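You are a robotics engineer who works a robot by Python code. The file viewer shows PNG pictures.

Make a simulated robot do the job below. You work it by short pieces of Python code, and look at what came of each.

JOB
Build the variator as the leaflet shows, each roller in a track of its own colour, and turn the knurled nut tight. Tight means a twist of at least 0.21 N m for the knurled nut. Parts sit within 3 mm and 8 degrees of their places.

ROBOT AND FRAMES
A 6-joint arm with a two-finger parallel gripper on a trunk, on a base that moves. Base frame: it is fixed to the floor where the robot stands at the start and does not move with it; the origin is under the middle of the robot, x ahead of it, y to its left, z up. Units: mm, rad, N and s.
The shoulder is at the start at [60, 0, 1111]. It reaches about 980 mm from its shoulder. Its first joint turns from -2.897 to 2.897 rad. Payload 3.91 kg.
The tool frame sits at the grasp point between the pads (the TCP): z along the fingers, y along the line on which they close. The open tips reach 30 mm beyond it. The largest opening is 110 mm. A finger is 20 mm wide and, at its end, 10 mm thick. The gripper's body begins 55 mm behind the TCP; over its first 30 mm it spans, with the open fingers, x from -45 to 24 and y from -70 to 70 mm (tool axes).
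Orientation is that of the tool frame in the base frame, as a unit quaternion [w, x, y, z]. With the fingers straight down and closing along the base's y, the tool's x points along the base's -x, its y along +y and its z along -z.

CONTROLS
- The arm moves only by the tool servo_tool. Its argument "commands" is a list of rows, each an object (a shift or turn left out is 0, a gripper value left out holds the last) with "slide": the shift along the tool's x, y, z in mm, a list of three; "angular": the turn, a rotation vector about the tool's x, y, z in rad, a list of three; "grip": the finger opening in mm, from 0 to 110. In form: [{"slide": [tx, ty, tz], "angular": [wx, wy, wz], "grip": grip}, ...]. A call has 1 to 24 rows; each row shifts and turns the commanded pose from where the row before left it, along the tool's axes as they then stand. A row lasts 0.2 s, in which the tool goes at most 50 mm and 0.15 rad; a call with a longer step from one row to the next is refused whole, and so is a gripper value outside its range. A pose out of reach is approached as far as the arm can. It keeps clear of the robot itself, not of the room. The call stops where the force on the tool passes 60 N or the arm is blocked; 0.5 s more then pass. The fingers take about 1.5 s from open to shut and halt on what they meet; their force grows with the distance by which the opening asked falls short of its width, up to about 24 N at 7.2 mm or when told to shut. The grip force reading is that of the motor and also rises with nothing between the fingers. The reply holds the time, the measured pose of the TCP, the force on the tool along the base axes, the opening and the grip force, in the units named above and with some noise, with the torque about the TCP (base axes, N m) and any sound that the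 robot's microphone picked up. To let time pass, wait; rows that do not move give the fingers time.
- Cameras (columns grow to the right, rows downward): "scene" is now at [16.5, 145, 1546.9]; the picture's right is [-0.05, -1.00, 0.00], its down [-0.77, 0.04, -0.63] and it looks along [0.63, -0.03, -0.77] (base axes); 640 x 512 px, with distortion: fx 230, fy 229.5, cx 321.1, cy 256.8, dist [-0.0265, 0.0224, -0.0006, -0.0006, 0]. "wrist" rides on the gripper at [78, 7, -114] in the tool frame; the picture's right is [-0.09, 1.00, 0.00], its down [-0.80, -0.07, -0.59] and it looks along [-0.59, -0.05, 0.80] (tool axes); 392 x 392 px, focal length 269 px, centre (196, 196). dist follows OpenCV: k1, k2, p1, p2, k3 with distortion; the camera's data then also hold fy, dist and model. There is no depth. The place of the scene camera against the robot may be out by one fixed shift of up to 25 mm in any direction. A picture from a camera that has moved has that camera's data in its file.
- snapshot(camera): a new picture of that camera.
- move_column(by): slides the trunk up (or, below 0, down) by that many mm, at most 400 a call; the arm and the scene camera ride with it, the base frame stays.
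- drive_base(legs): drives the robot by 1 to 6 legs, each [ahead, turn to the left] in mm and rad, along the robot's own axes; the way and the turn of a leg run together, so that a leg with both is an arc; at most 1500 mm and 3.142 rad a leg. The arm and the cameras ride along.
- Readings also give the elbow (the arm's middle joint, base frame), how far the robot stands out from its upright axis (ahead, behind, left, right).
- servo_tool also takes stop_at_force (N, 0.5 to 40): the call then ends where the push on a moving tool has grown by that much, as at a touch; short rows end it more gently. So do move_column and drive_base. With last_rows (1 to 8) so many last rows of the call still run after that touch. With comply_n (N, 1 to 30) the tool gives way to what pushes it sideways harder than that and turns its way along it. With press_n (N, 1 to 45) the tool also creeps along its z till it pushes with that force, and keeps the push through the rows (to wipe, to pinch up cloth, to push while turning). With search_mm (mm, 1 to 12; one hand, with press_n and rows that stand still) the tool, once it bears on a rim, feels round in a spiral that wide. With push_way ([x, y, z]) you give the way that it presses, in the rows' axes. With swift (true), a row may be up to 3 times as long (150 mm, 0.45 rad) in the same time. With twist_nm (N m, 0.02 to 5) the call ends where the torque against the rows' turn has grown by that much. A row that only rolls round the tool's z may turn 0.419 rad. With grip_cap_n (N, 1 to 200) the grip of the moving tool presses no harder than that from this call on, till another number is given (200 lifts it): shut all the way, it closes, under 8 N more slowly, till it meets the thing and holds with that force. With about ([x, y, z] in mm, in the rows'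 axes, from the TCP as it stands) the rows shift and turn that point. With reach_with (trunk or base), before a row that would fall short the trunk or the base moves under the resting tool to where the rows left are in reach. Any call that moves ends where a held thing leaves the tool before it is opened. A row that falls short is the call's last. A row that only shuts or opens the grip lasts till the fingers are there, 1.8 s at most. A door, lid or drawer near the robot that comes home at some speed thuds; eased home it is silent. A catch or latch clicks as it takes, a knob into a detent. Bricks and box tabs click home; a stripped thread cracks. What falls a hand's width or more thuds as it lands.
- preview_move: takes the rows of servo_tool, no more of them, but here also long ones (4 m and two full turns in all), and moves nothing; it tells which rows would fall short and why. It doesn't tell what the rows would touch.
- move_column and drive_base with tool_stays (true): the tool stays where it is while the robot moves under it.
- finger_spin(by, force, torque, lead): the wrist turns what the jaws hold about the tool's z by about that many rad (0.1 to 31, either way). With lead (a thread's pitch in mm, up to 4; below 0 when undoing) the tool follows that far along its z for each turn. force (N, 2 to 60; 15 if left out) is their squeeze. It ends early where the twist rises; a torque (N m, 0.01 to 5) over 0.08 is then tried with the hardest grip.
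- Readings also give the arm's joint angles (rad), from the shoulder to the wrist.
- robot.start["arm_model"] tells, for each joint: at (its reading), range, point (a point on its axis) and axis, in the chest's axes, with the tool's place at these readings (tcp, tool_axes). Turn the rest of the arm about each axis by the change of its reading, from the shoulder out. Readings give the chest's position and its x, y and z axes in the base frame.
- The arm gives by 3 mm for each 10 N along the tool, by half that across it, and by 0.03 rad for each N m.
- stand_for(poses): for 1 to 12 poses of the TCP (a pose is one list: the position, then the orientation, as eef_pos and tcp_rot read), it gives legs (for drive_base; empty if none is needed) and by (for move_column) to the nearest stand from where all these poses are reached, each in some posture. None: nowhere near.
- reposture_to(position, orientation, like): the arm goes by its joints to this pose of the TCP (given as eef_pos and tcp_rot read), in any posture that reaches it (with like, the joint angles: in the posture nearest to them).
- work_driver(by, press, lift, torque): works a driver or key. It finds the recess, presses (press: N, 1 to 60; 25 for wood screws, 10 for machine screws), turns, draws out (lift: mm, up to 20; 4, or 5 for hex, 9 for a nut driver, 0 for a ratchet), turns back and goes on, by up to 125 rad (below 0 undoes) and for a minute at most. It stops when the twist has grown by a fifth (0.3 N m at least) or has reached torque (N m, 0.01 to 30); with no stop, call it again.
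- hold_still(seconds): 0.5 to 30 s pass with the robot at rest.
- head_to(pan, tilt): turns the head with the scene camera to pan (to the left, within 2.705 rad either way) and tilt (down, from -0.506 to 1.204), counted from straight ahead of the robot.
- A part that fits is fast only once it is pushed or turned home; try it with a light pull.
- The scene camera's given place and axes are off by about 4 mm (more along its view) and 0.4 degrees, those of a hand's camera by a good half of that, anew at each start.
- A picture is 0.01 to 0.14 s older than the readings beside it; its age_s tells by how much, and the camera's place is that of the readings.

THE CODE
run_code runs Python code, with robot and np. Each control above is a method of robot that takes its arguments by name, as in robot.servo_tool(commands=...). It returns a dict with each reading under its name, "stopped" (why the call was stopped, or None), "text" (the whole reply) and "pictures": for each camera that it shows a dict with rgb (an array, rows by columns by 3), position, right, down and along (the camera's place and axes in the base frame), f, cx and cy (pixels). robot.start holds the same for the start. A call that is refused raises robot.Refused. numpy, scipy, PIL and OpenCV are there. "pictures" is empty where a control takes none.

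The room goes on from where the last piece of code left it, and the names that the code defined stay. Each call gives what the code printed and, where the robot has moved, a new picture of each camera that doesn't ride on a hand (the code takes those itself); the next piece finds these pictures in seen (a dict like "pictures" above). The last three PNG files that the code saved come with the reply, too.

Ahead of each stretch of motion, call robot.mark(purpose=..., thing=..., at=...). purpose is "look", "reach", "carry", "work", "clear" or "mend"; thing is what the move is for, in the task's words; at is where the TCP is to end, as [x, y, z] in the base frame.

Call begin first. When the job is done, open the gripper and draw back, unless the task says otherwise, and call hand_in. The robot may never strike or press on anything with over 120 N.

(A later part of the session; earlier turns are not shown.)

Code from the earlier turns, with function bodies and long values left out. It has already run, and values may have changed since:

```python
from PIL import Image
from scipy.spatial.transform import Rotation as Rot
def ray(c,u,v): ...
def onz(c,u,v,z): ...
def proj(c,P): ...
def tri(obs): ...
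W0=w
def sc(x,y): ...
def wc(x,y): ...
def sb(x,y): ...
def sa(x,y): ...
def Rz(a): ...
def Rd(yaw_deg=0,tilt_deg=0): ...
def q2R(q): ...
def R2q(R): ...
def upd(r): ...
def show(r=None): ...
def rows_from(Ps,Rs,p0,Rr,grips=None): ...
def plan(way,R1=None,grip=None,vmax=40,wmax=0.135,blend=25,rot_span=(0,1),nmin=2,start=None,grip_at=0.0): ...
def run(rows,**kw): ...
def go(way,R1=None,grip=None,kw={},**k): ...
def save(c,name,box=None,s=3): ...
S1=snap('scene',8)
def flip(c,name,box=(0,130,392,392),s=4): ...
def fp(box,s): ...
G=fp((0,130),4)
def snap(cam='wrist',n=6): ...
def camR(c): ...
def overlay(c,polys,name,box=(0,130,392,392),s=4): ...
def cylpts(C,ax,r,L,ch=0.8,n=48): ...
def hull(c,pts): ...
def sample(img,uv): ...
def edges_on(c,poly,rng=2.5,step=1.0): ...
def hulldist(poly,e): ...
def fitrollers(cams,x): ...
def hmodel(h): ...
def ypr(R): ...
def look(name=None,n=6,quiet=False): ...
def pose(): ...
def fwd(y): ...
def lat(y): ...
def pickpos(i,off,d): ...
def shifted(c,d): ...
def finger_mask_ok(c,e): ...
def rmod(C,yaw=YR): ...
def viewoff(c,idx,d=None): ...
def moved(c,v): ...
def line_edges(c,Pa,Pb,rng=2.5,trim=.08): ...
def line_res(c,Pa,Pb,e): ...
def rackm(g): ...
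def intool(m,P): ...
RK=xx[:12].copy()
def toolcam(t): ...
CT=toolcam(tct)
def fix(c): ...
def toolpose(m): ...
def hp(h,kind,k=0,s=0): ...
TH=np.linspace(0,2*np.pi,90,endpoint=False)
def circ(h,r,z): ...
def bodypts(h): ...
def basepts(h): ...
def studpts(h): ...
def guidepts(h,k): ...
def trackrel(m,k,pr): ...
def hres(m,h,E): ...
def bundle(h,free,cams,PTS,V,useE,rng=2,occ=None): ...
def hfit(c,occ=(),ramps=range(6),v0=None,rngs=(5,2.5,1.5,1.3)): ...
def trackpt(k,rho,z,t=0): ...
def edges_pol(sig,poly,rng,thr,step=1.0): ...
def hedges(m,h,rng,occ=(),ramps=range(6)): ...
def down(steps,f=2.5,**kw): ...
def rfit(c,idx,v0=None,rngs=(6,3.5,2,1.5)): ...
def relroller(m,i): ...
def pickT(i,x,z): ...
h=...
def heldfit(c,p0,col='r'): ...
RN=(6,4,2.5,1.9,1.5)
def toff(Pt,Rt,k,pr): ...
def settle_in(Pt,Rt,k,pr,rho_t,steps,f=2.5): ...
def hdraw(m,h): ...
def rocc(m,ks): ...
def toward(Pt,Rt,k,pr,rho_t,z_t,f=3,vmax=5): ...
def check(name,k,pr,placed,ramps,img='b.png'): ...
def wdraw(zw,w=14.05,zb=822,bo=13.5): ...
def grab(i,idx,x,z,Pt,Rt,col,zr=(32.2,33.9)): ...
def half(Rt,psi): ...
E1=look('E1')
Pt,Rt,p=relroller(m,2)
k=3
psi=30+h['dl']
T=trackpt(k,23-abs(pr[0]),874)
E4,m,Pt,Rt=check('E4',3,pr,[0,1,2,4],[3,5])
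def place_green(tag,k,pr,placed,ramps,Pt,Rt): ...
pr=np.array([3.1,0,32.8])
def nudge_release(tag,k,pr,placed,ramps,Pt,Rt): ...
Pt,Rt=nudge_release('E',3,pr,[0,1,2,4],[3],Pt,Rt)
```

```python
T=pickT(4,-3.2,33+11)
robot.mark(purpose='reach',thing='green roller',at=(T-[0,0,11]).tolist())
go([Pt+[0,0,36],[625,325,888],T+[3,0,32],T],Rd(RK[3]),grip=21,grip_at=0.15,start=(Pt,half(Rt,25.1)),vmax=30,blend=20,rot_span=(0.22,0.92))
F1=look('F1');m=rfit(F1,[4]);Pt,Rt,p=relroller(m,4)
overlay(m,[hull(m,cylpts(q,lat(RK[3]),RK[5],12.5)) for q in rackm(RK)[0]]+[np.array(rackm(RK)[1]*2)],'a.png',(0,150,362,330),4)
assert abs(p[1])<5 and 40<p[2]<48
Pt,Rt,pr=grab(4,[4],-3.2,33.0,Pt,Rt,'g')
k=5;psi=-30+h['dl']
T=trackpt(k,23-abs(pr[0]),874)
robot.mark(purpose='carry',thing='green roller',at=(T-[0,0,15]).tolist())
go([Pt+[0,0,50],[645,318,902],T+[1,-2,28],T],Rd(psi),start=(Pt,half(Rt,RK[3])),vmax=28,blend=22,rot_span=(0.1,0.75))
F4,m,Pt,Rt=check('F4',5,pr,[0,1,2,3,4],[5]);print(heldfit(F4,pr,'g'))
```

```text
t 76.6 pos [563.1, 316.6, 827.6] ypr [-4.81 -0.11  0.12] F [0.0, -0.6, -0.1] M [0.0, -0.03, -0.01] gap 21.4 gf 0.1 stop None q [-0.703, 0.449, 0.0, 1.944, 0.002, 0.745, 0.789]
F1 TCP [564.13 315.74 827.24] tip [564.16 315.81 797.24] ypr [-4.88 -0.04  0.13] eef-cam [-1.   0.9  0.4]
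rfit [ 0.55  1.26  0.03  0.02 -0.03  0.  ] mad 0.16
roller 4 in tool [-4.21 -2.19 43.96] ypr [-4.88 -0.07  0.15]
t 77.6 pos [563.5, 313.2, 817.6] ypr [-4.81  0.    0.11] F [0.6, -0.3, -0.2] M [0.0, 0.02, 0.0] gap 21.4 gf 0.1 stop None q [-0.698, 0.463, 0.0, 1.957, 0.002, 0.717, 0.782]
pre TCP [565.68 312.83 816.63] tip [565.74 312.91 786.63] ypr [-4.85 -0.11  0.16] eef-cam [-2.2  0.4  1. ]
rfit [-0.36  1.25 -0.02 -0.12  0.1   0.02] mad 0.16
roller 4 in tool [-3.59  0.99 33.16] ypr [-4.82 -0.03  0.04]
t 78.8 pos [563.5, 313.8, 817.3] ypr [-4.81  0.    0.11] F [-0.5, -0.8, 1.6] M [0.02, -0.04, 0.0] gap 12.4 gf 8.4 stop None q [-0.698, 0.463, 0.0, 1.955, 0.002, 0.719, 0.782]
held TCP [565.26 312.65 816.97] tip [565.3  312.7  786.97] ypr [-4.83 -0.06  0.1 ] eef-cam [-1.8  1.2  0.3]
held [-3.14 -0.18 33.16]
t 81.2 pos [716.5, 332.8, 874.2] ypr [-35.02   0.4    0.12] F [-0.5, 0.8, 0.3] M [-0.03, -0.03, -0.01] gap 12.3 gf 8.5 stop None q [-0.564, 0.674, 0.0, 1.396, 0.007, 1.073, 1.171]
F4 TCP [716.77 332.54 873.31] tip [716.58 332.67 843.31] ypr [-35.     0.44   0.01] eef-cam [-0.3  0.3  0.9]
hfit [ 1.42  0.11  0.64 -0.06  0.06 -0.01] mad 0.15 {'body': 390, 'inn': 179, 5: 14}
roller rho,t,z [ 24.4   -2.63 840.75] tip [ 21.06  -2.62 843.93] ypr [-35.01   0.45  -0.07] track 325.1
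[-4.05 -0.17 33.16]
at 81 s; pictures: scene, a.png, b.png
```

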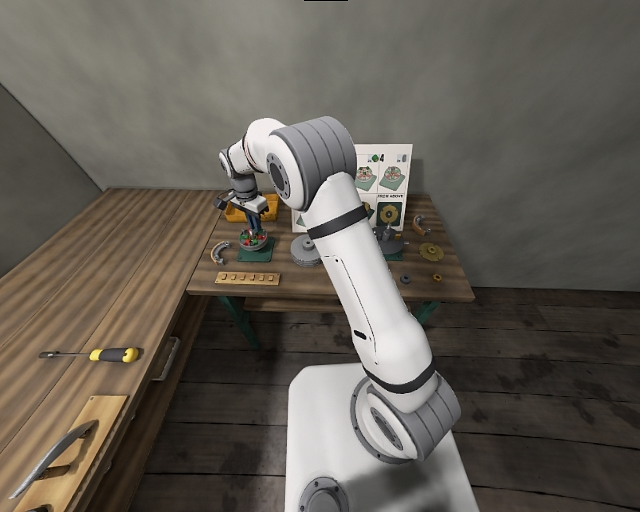

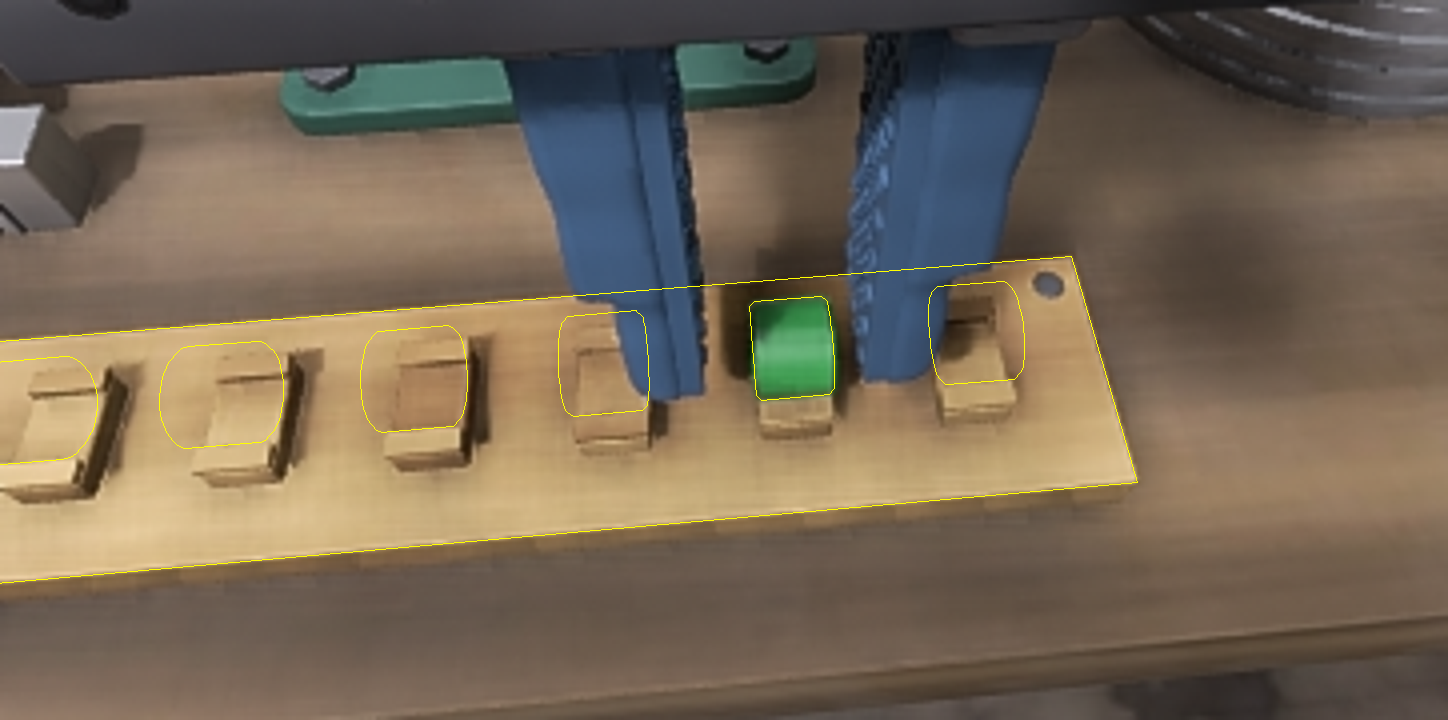

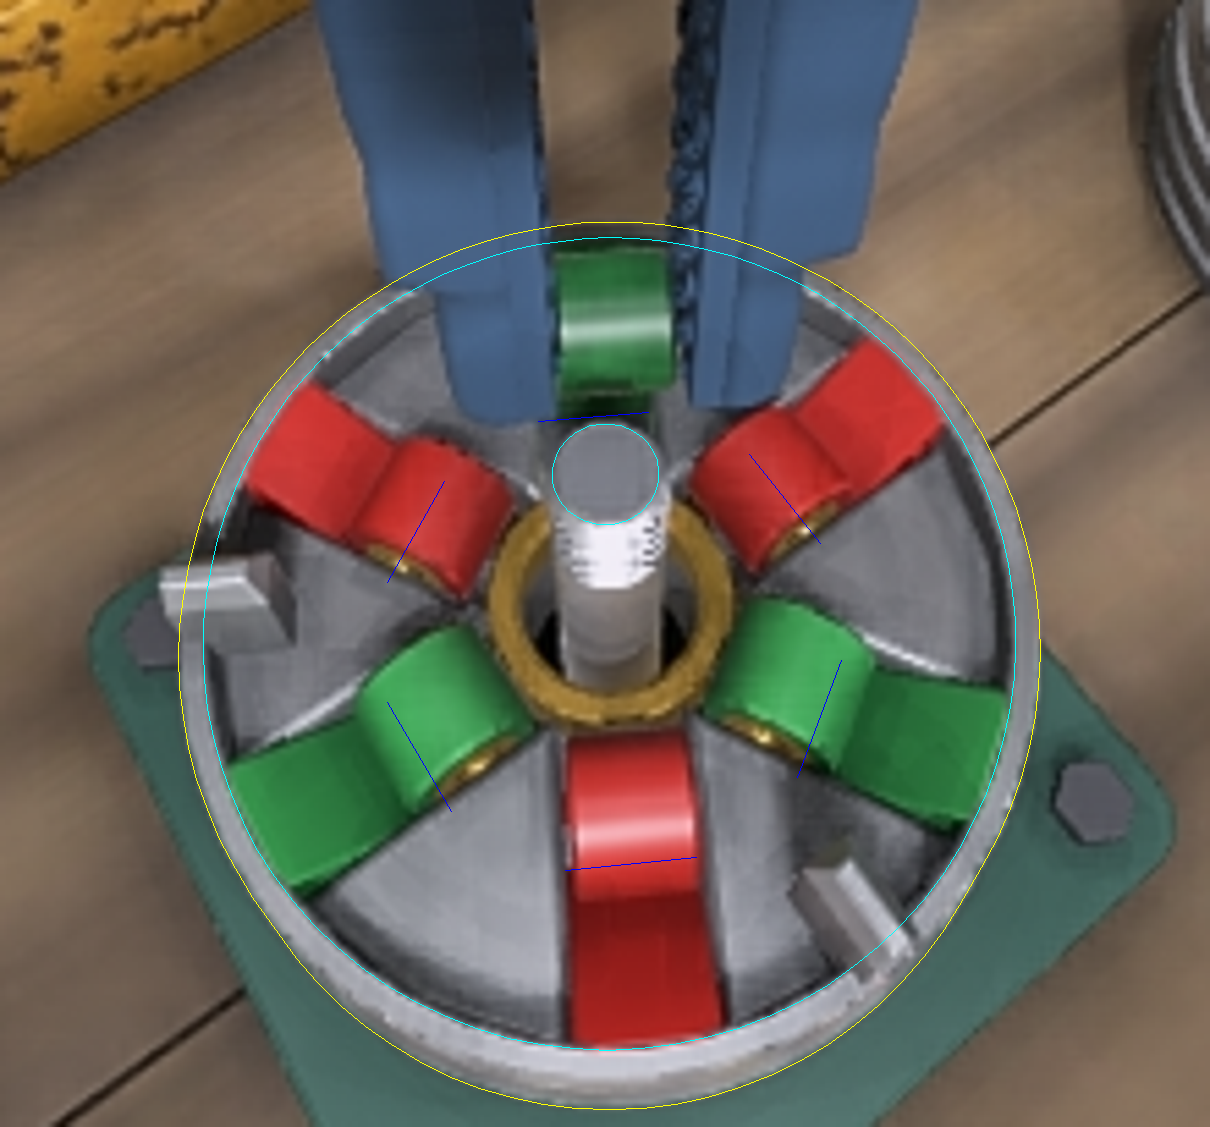

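```python
pr=np.array([-3.3,0,33.4])
Pt,Rt=place_green('F',5,pr,[0,1,2,3,4],[],Pt,Rt)
```

```text
t 82.2 pos [716.5, 337.8, 863.0] ypr [-34.91   0.29   0.15] F [0.0, 0.0, 0.0] M [0.01, 0.0, 0.0] gap 12.3 gf 8.0 stop None q [-0.569, 0.691, 0.0, 1.396, 0.007, 1.056, 1.175]
F5 TCP [717.53 337.18 862.81] tip [717.33 337.28 832.82] ypr [-34.95   0.44  -0.07] eef-cam [-1.   0.6  0.2]
hfit [ 1.43 -0.72  0.56 -0.01  0.12 -0.  ] mad 0.13 {'body': 392, 'inn': 190}
roller rho,t,z [ 22.58   0.91 829.83] tip [ 19.31   0.92 833.26] ypr [-34.95   0.53  -0.14] track 325.1
t 83.5 pos [716.6, 336.2, 859.3] ypr [-34.91   0.29   0.15] F [-0.4, -1.5, 0.1] M [0.01, 0.02, -0.01] gap 12.3 gf 8.7 stop None q [-0.567, 0.691, 0.0, 1.405, 0.007, 1.045, 1.173]
F6 TCP [716.18 335.38 859.74] tip [715.95 335.51 829.74] ypr [-34.94   0.49  -0.05] eef-cam [ 0.4  0.8 -0.4]
hfit [ 2.1  -0.14 -0.04 -0.03  0.1   0.  ] mad 0.14 {'body': 400, 'inn': 191}
roller rho,t,z [ 22.76  -0.47 826.19] tip [ 19.5   -0.46 829.62] ypr [-34.93   0.55  -0.13] track 325.1
t 84.1 pos [716.5, 336.5, 858.6] ypr [-34.91   0.29   0.15] F [-0.3, -0.7, -0.6] M [-0.01, -0.01, 0.0] gap 16.6 gf 0.0 stop None q [-0.567, 0.693, 0.0, 1.405, 0.007, 1.044, 1.173]
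F7 TCP [716.44 335.47 859.23] tip [716.21 335.59 829.23] ypr [-34.94   0.5   -0.06] eef-cam [ 0.1  1.  -0.6]
hfit [ 2.01 -0.17 -0.11 -0.02  0.09 -0.  ] mad 0.14 {'body': 400, 'inn': 194}
roller rho,t,z [ 22.87  -0.29 825.61] tip [ 19.6   -0.28 829.04] ypr [-34.94   0.56  -0.12] track 325.1
at 84 s; pictures: scene, a.png, b.png
```

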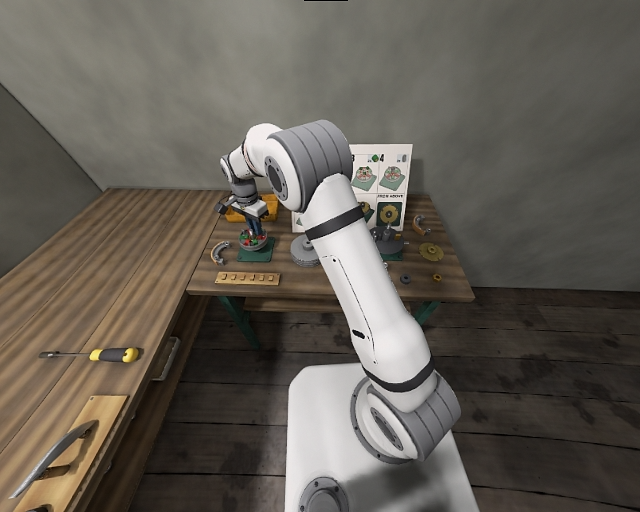

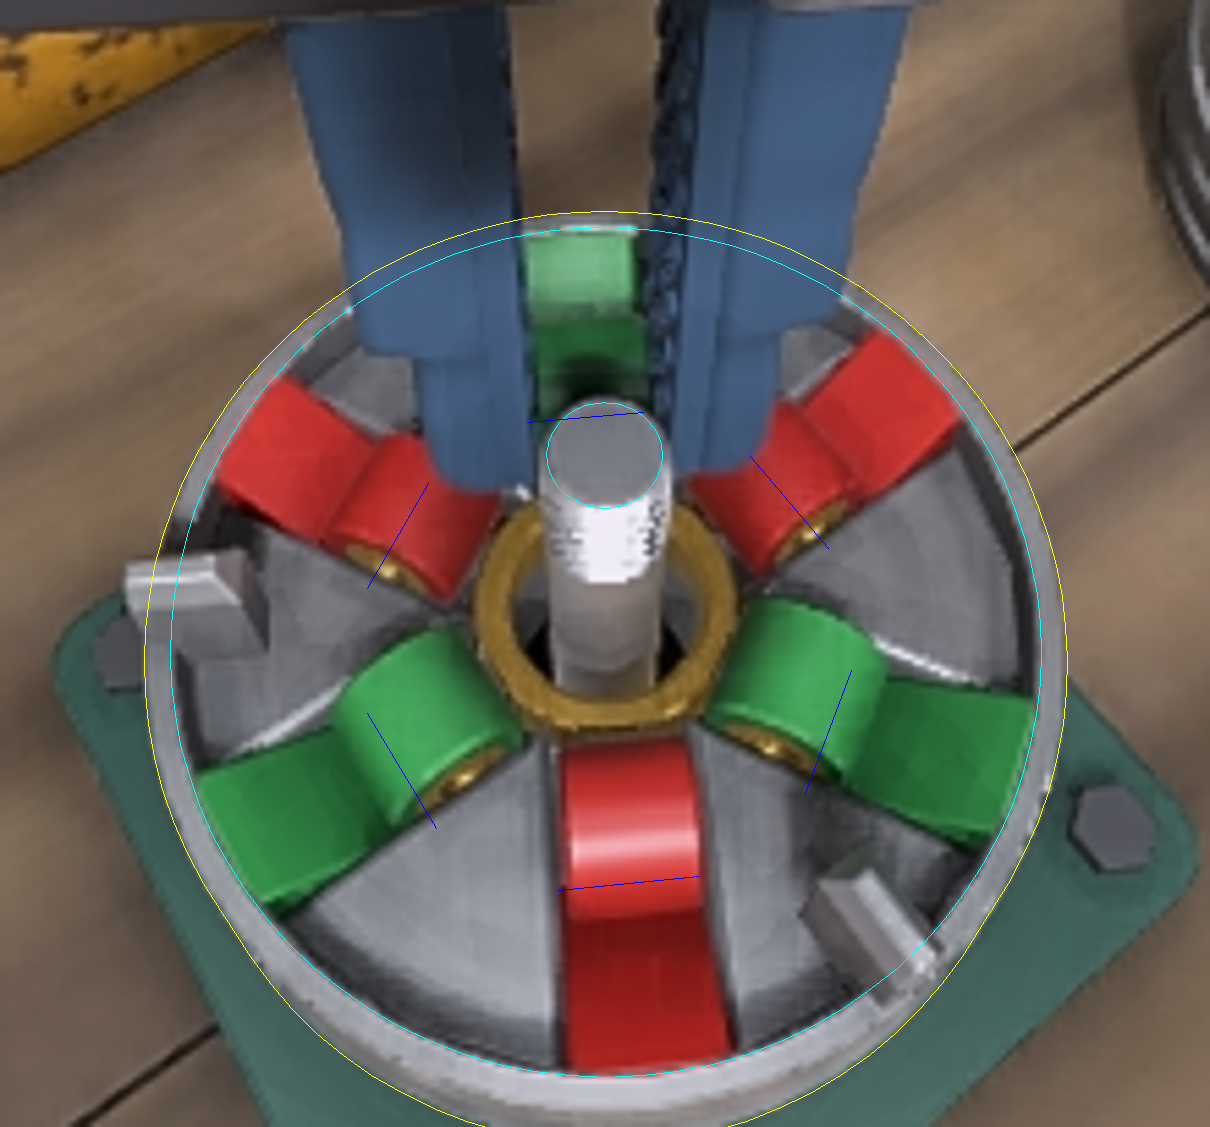

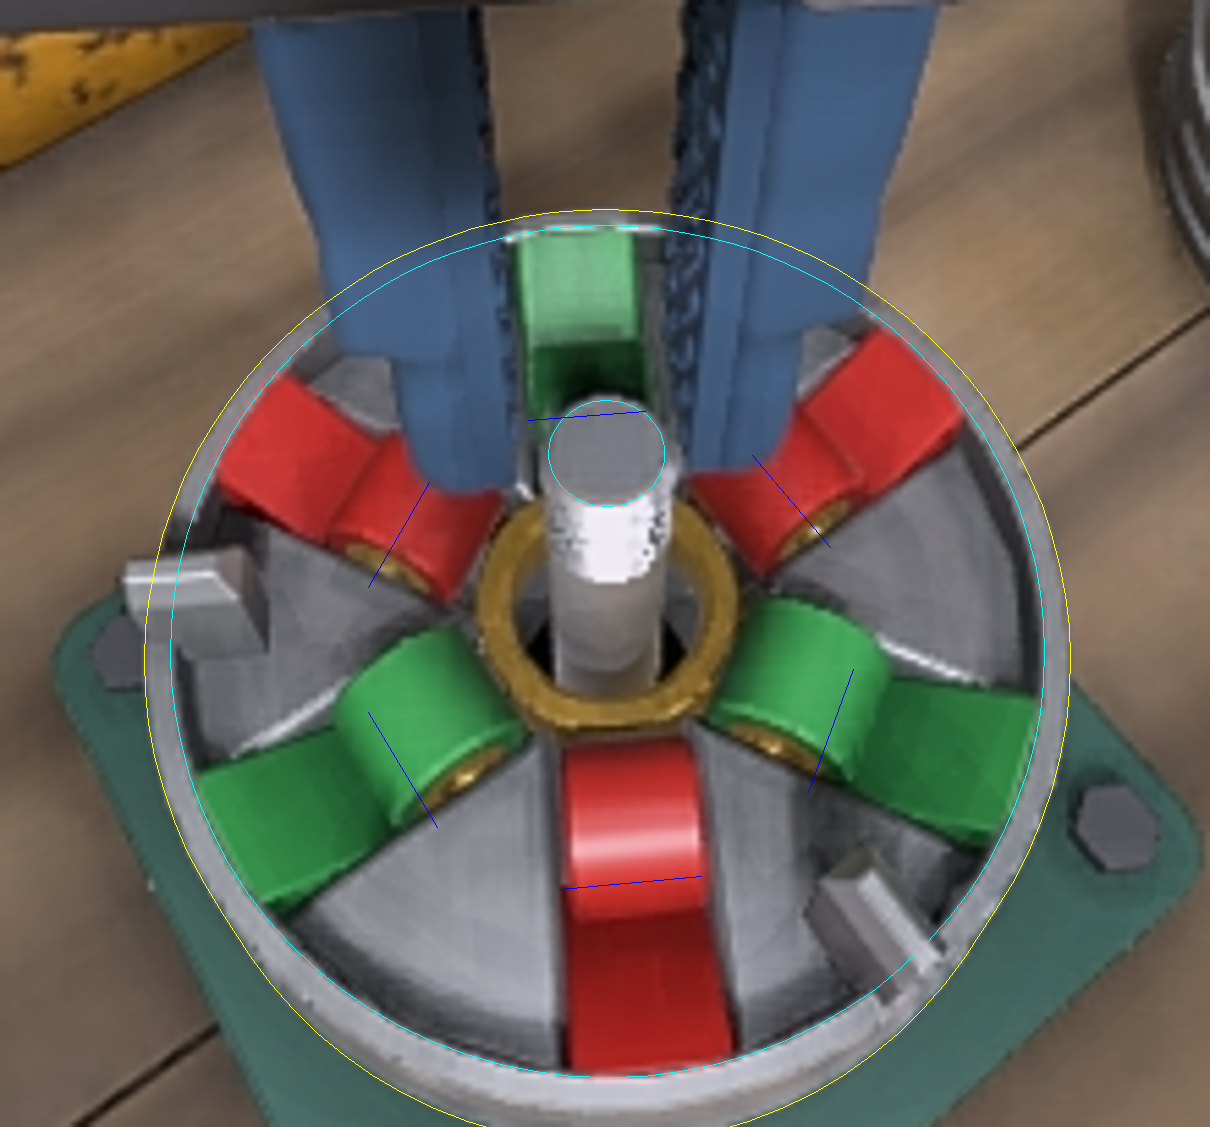

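```python
print(onz(W0,*wc(685,351),795),onz(W0,*wc(587,293),775),onz(W0,*wc(424,446),775))
T=np.array([583,-76,875.])
robot.mark(purpose='reach',thing='sleeve',at=[583,-76,812])
go([Pt+[1,-1,50],[640,150,912],T+[4,25,25],T],Rd(-5),grip=36,grip_at=0.14,start=(Pt,half(Rt,-34.9)),vmax=46,blend=30,rot_span=(0.12,0.9))
S_1=look('S1',8);flip(S_1,'a.png')
flip(snap('scene',8),'b.png',(0,0,640,512),1)
s_=snap('scene',8);Image.fromarray(s_['rgb']).crop((205,205,305,295)).resize((1200,1080),Image.LANCZOS).save('b.png')
```

```text
[580.97830982 -78.98679359 795.        ] [ 541.81918047 -143.26880052  775.        ] [ 653.36611064 -271.19868614  775.        ]
t 87.1 pos [581.6, -74.9, 873.1] ypr [-5.16 -0.11  0.12] F [0.4, 0.0, 0.6] M [0.01, -0.01, 0.02] gap 36.1 gf 0.0 stop None q [0.19, 0.192, 0.0, 2.185, 0.003, 0.761, -0.101]
S1 TCP [582.43 -75.58 873.29] tip [582.54 -75.64 843.29] ypr [-5.2  -0.21 -0.1 ] eef-cam [-0.8  0.7 -0.2]
at 87 s; pictures: scene, a.png, b.png
```

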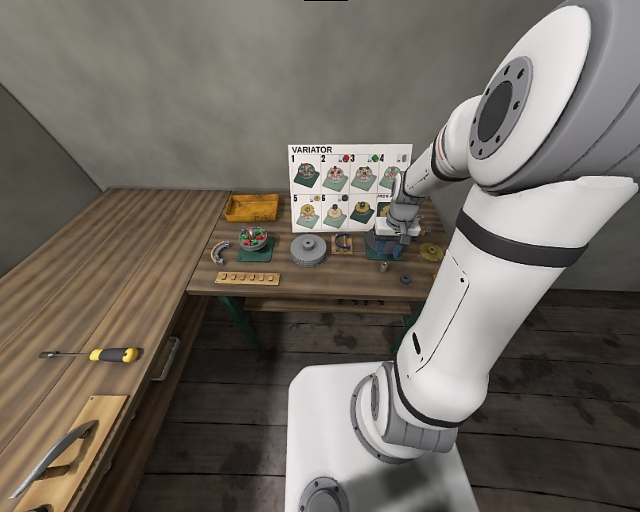

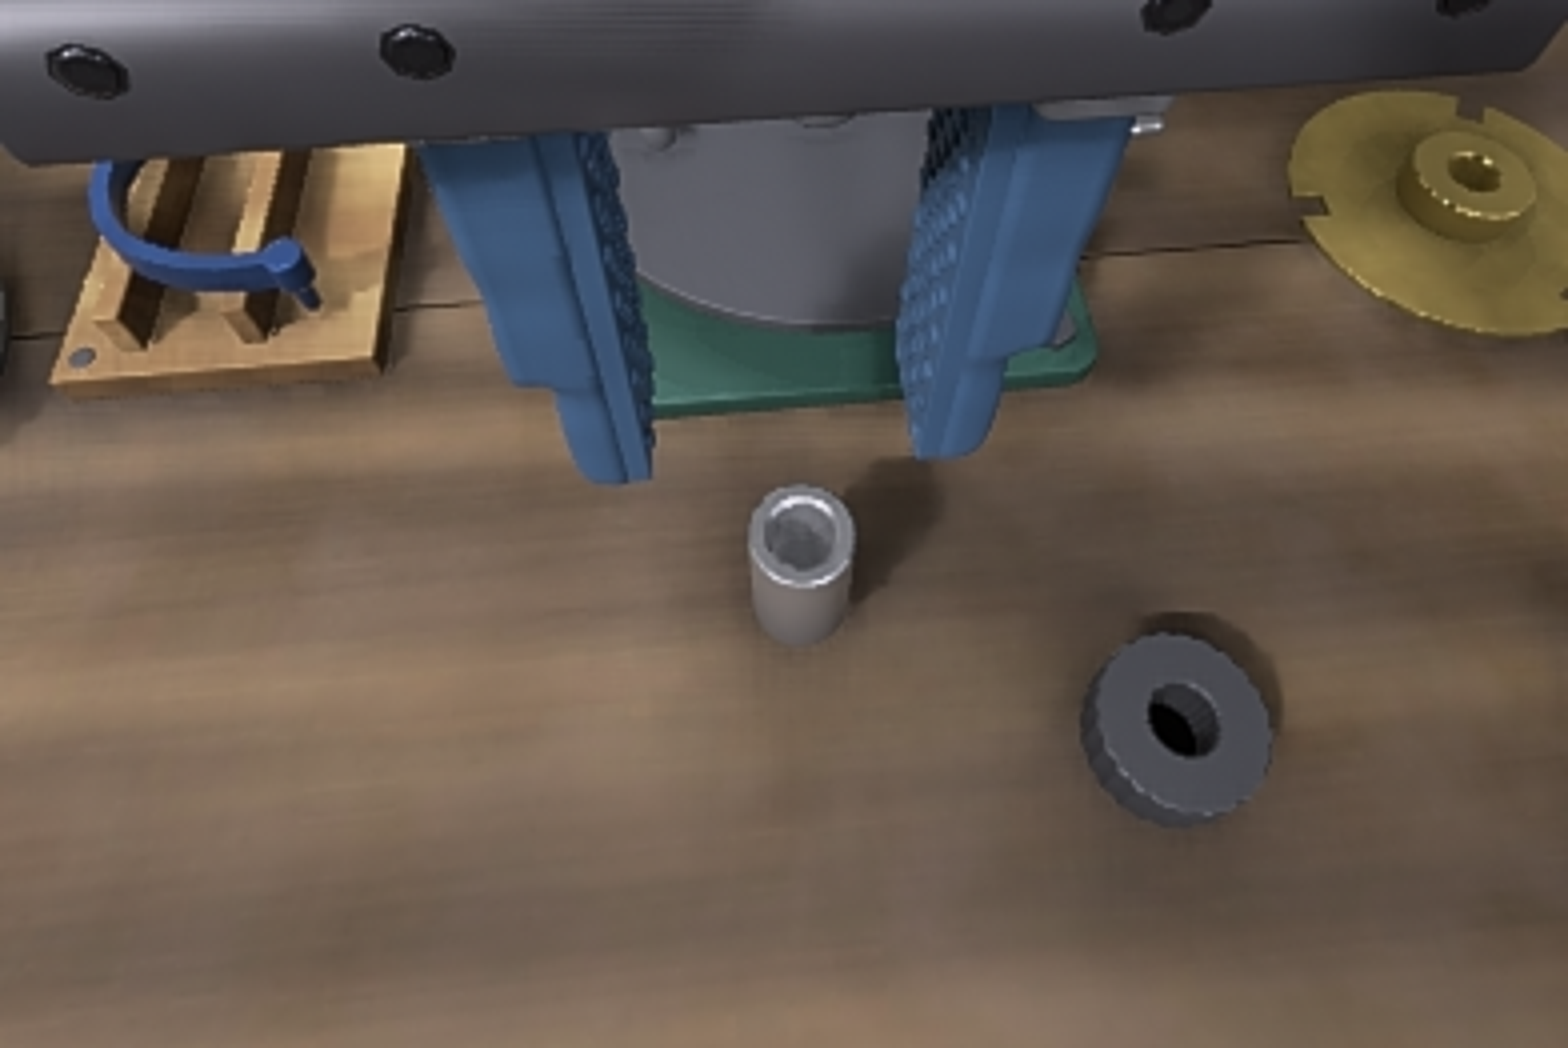

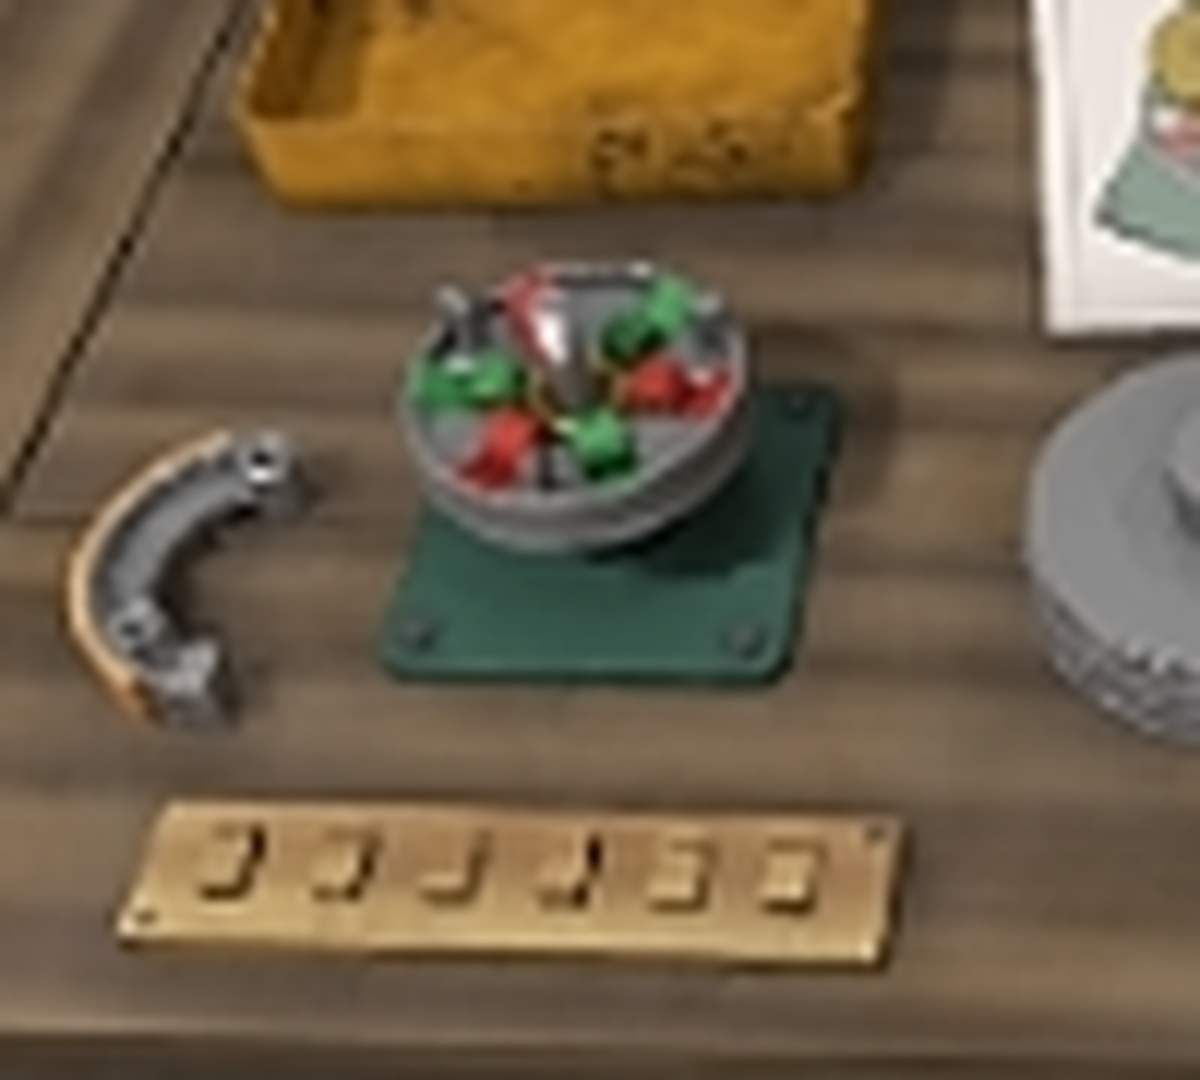

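```python
for n,a,b in [('sleeve',(801,535),(685,351)),('nut',(1184,720),(587,293)),('plate',(1474,171),(424,446))]:
    print(n,tri([(S_1,*G(*a)),(W0,*wc(*b))]))
flip(S_1,'a.png',(170,240,230,300),18)
save(W0,'b.png',(140,95,300,205),9)
s1=S1['rgb'];Image.fromarray(s_['rgb']).crop((345,150,415,200)).resize((1260,900),Image.LANCZOS).save('c.png')
```

```text
sleeve (array([581.7, -79.1, 795.1]), [0.7, 0.7])
nut (array([ 542.1, -143.5,  775.4]), [0.4, 0.4])
plate (array([ 655.5, -271.3,  774.1]), [1.3, 1.3])
at 87 s; pictures: a.png, b.png, c.png
```

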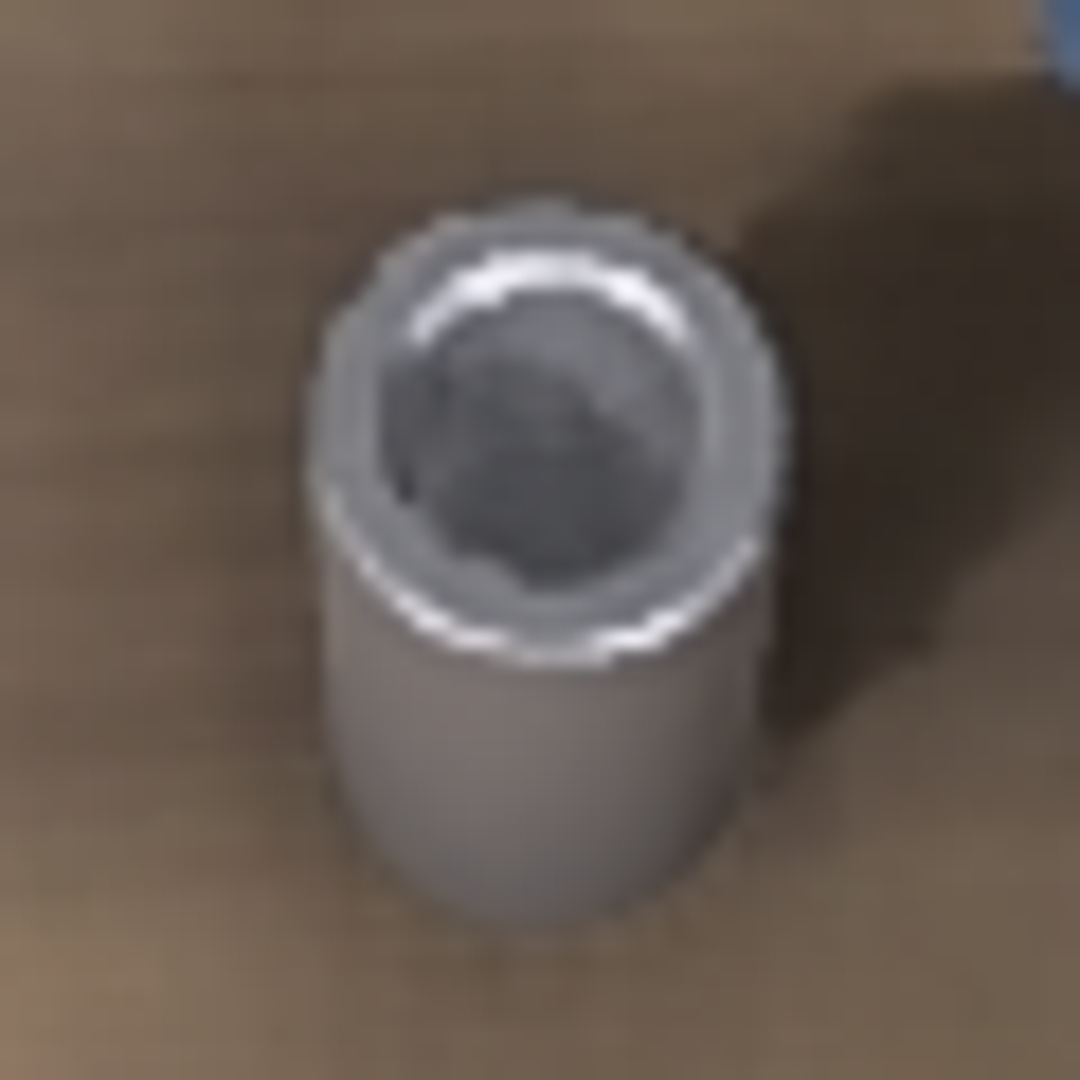

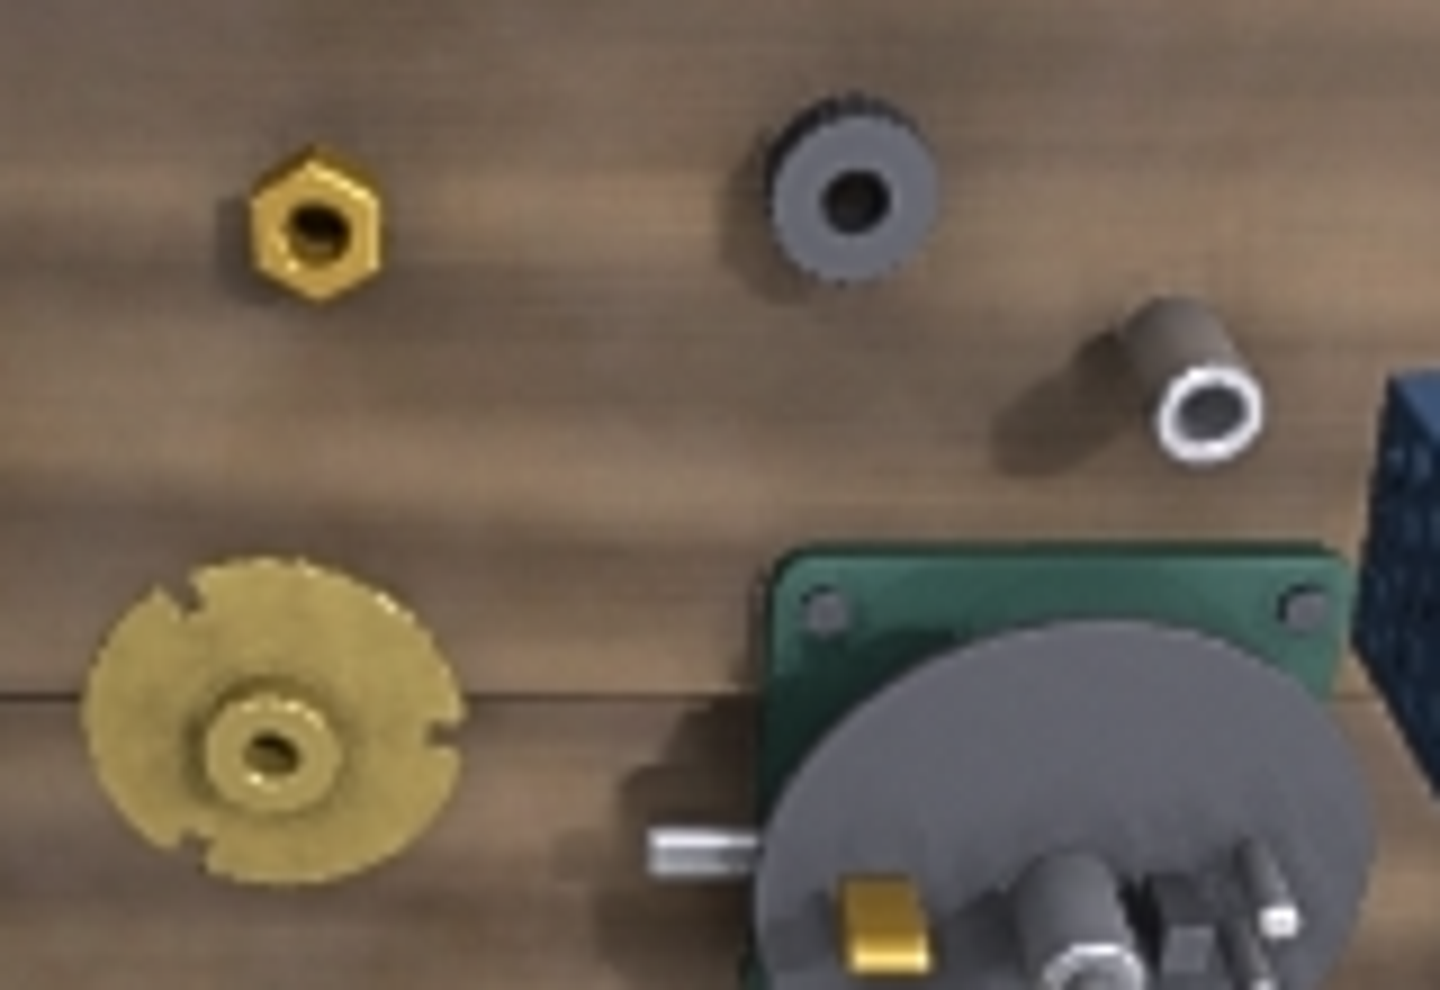

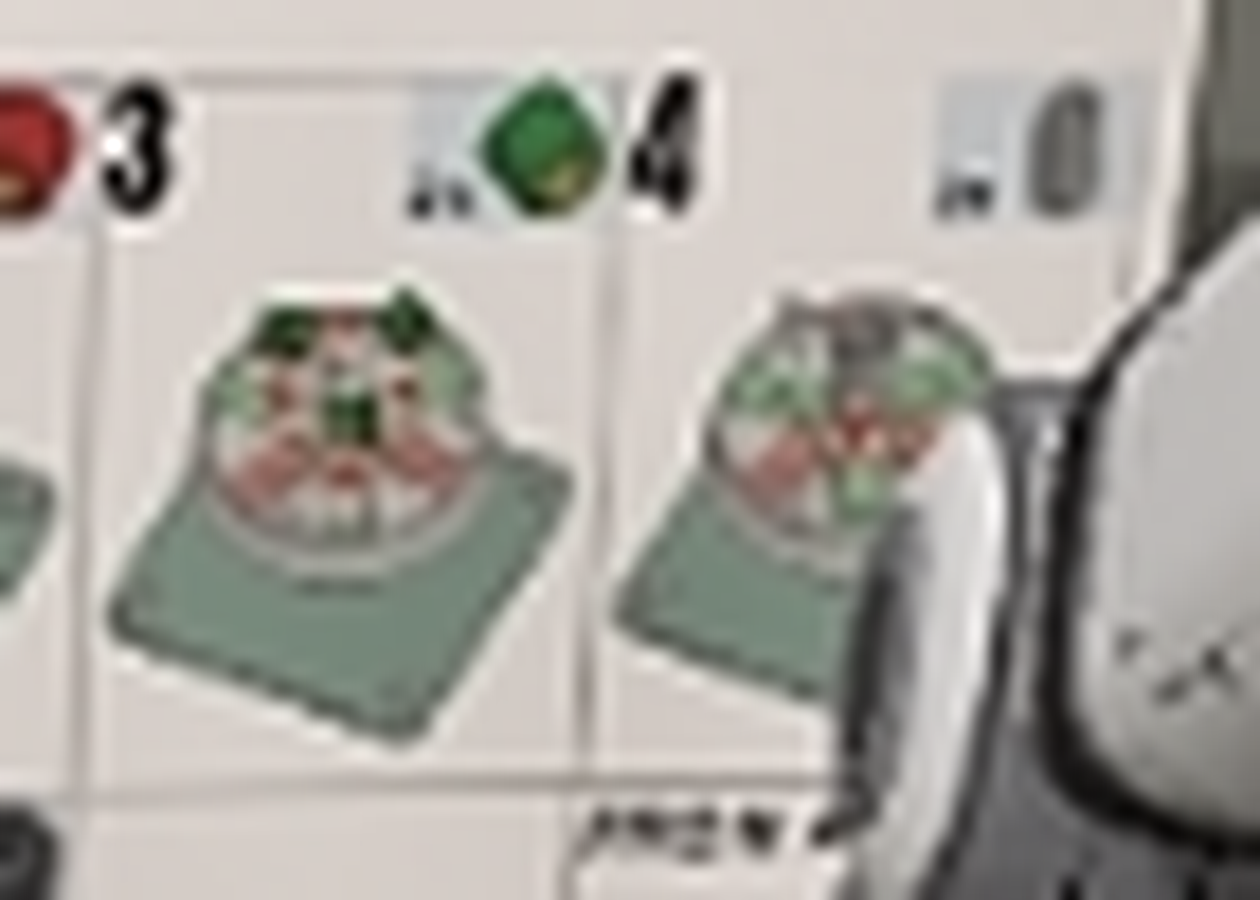

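```python
def vcirc(C,r,dz=0): return np.stack([C[0]+r*np.cos(TH),C[1]+r*np.sin(TH),C[2]+dz+0*TH],1)
a=fp((170,240),18)
Cs=onz(S_1,*a(549,430),795.1);print(Cs,np.linalg.norm(onz(S_1,*a(305,433),794.5)-onz(S_1,*a(793,433),794.5)))
for z in (760,762,764): print(z,np.linalg.norm((onz(S_1,*a(545,935),z)-Cs)[:2]))
Pt,Rt=pose()
T=Cs+[0,0,20]
go([T+[0,0,25],T],half(Rt,-5),start=(Pt,Rt),vmax=12,blend=10,kw=dict(stop_at_force=4))
S_2=look('S2',8)
overlay(S_2,[vcirc(Cs,9.8),vcirc(Cs,9.8,-33),vcirc(Cs,6.3)],'a.png',(140,180,250,290),10)
```

```text
[582.21387791 -79.39275045 795.1       ] 20.163708636148176
760 9.701599415387573
762 10.317366942726727
764 10.933161743191443
t 89.9 pos [582.7, -78.0, 816.0] ypr [-5.16 -0.23  0.01] F [-1.0, -0.4, 0.8] M [-0.02, -0.01, 0.04] gap 36.1 gf 0.1 stop None q [0.199, 0.304, 0.0, 2.236, 0.0, 0.597, -0.106]
S2 TCP [582.41 -78.41 815.43] tip [582.54 -78.44 785.43] ypr [-5.16 -0.24 -0.04] eef-cam [0.3 0.4 0.6]
at 90 s; pictures: scene, a.png
```

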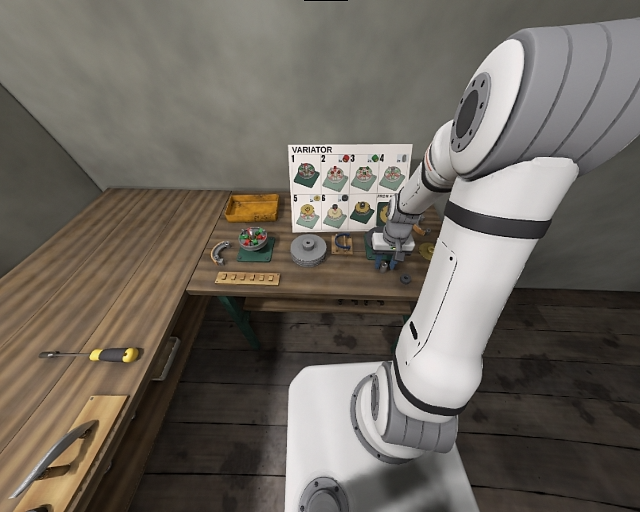

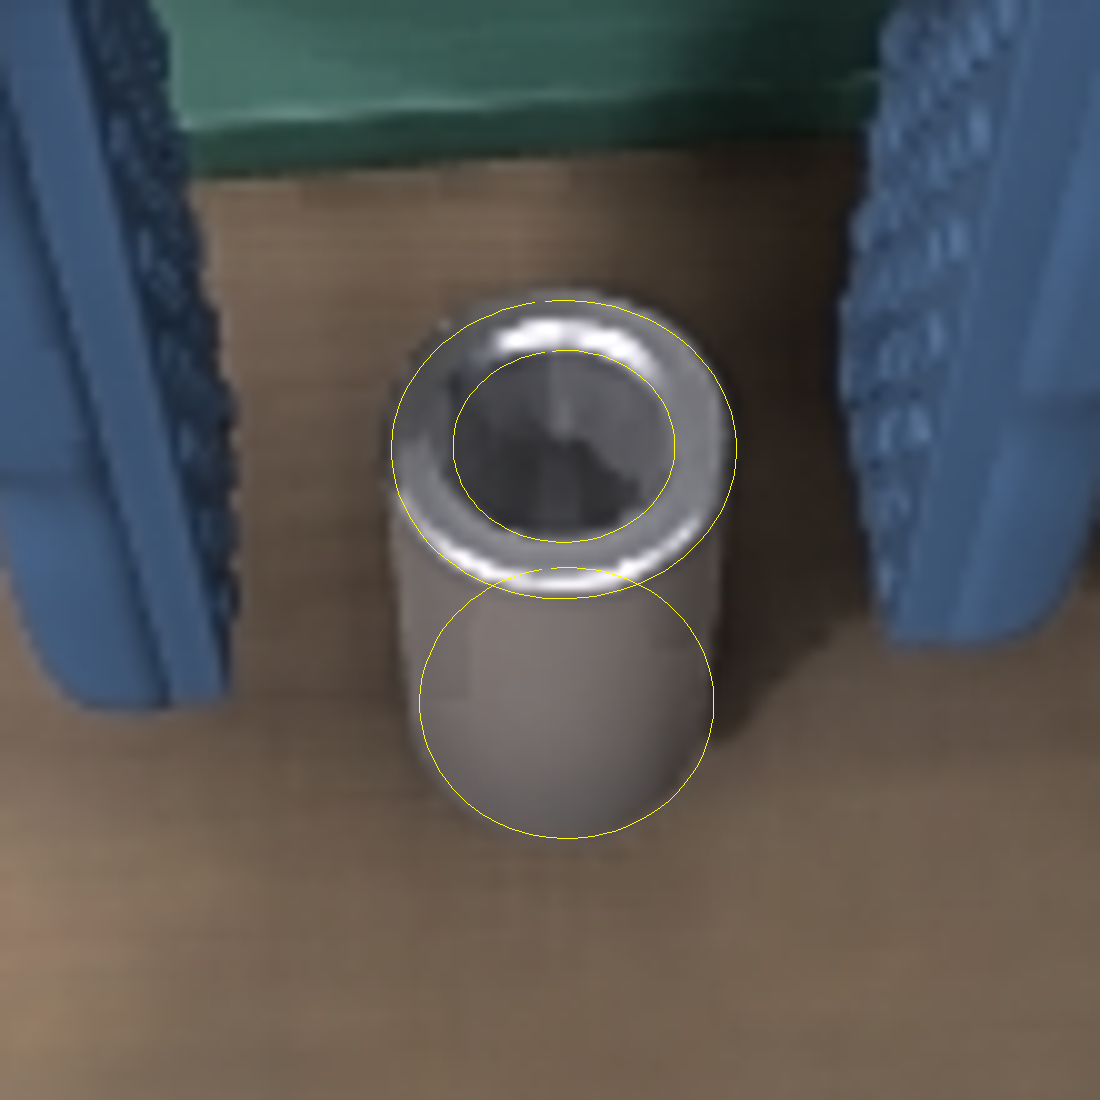

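```python
r=run([{'grip':0}],grip_cap_n=15)
assert 16<r['finger_gap']<21
S_3=look('S3',8)
Pt,Rt=pose()
T=np.array([h['cx'],h['cy'],h['zs']+9+23.5+30])
robot.mark(purpose='carry',thing='sleeve',at=[h['cx'],h['cy'],861])
go([Pt+[0,0,55],[625,130,925],T+[-2,-6,12],T],Rd(-5),start=(Pt,half(Rt,-5)),vmax=45,blend=35)
S_4=look('S4',10)
def partocc(C,r,L): return hull(CT,np.vstack([vcirc(C,r),vcirc(C,r,L)]))
ps=np.array([0,0,20.3])
oc=[partocc(ps,10.5,33)]
m=hfit(S_4,oc+rocc(S_4,range(6)),ramps=[],rngs=RN);Pt,Rt=toolpose(m);print(Pt,ypr(Rt))
overlay(m,hdraw(m,h),'b.png',(100,180,300,370),6)
im=np.hstack([x['rgb'][::-1,::-1][195:275,165:230] for x in (S_3,S_4)]);Image.fromarray(im).resize((1560,960),Image.BICUBIC).save('a.png')
```

```text
t 91.1 pos [583.0, -78.0, 816.5] ypr [-5.16 -0.11  0.01] F [-0.1, 0.1, -0.8] M [0.02, 0.0, 0.0] gap 19.4 gf 13.9 stop None q [0.197, 0.304, 0.0, 2.234, 0.0, 0.599, -0.106]
S3 TCP [582.63 -78.4  815.77] tip [582.73 -78.43 785.77] ypr [-5.15 -0.19 -0.04] eef-cam [0.4 0.4 0.7]
t 94.4 pos [701.8, 346.8, 919.7] ypr [-4.59 -0.22  0.12] F [0.2, -0.2, -2.1] M [0.0, 0.0, 0.01] gap 19.4 gf 13.4 stop None q [-0.597, 0.616, 0.0, 1.367, 0.0, 1.155, 0.681]
S4 TCP [701.75 347.22 920.21] tip [701.75 347.19 890.21] ypr [-4.78 -0.   -0.05] eef-cam [ 0.1 -0.4 -0.5]
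hfit [ 1.89 -0.67 -1.47 -0.07 -0.05 -0.  ] mad 0.14 {'body': 259, 'inn': 139}
[703.73235877 346.40593112 918.81700802] [-4.78 -0.06 -0.12]
at 94 s; pictures: scene, b.png, a.png
```

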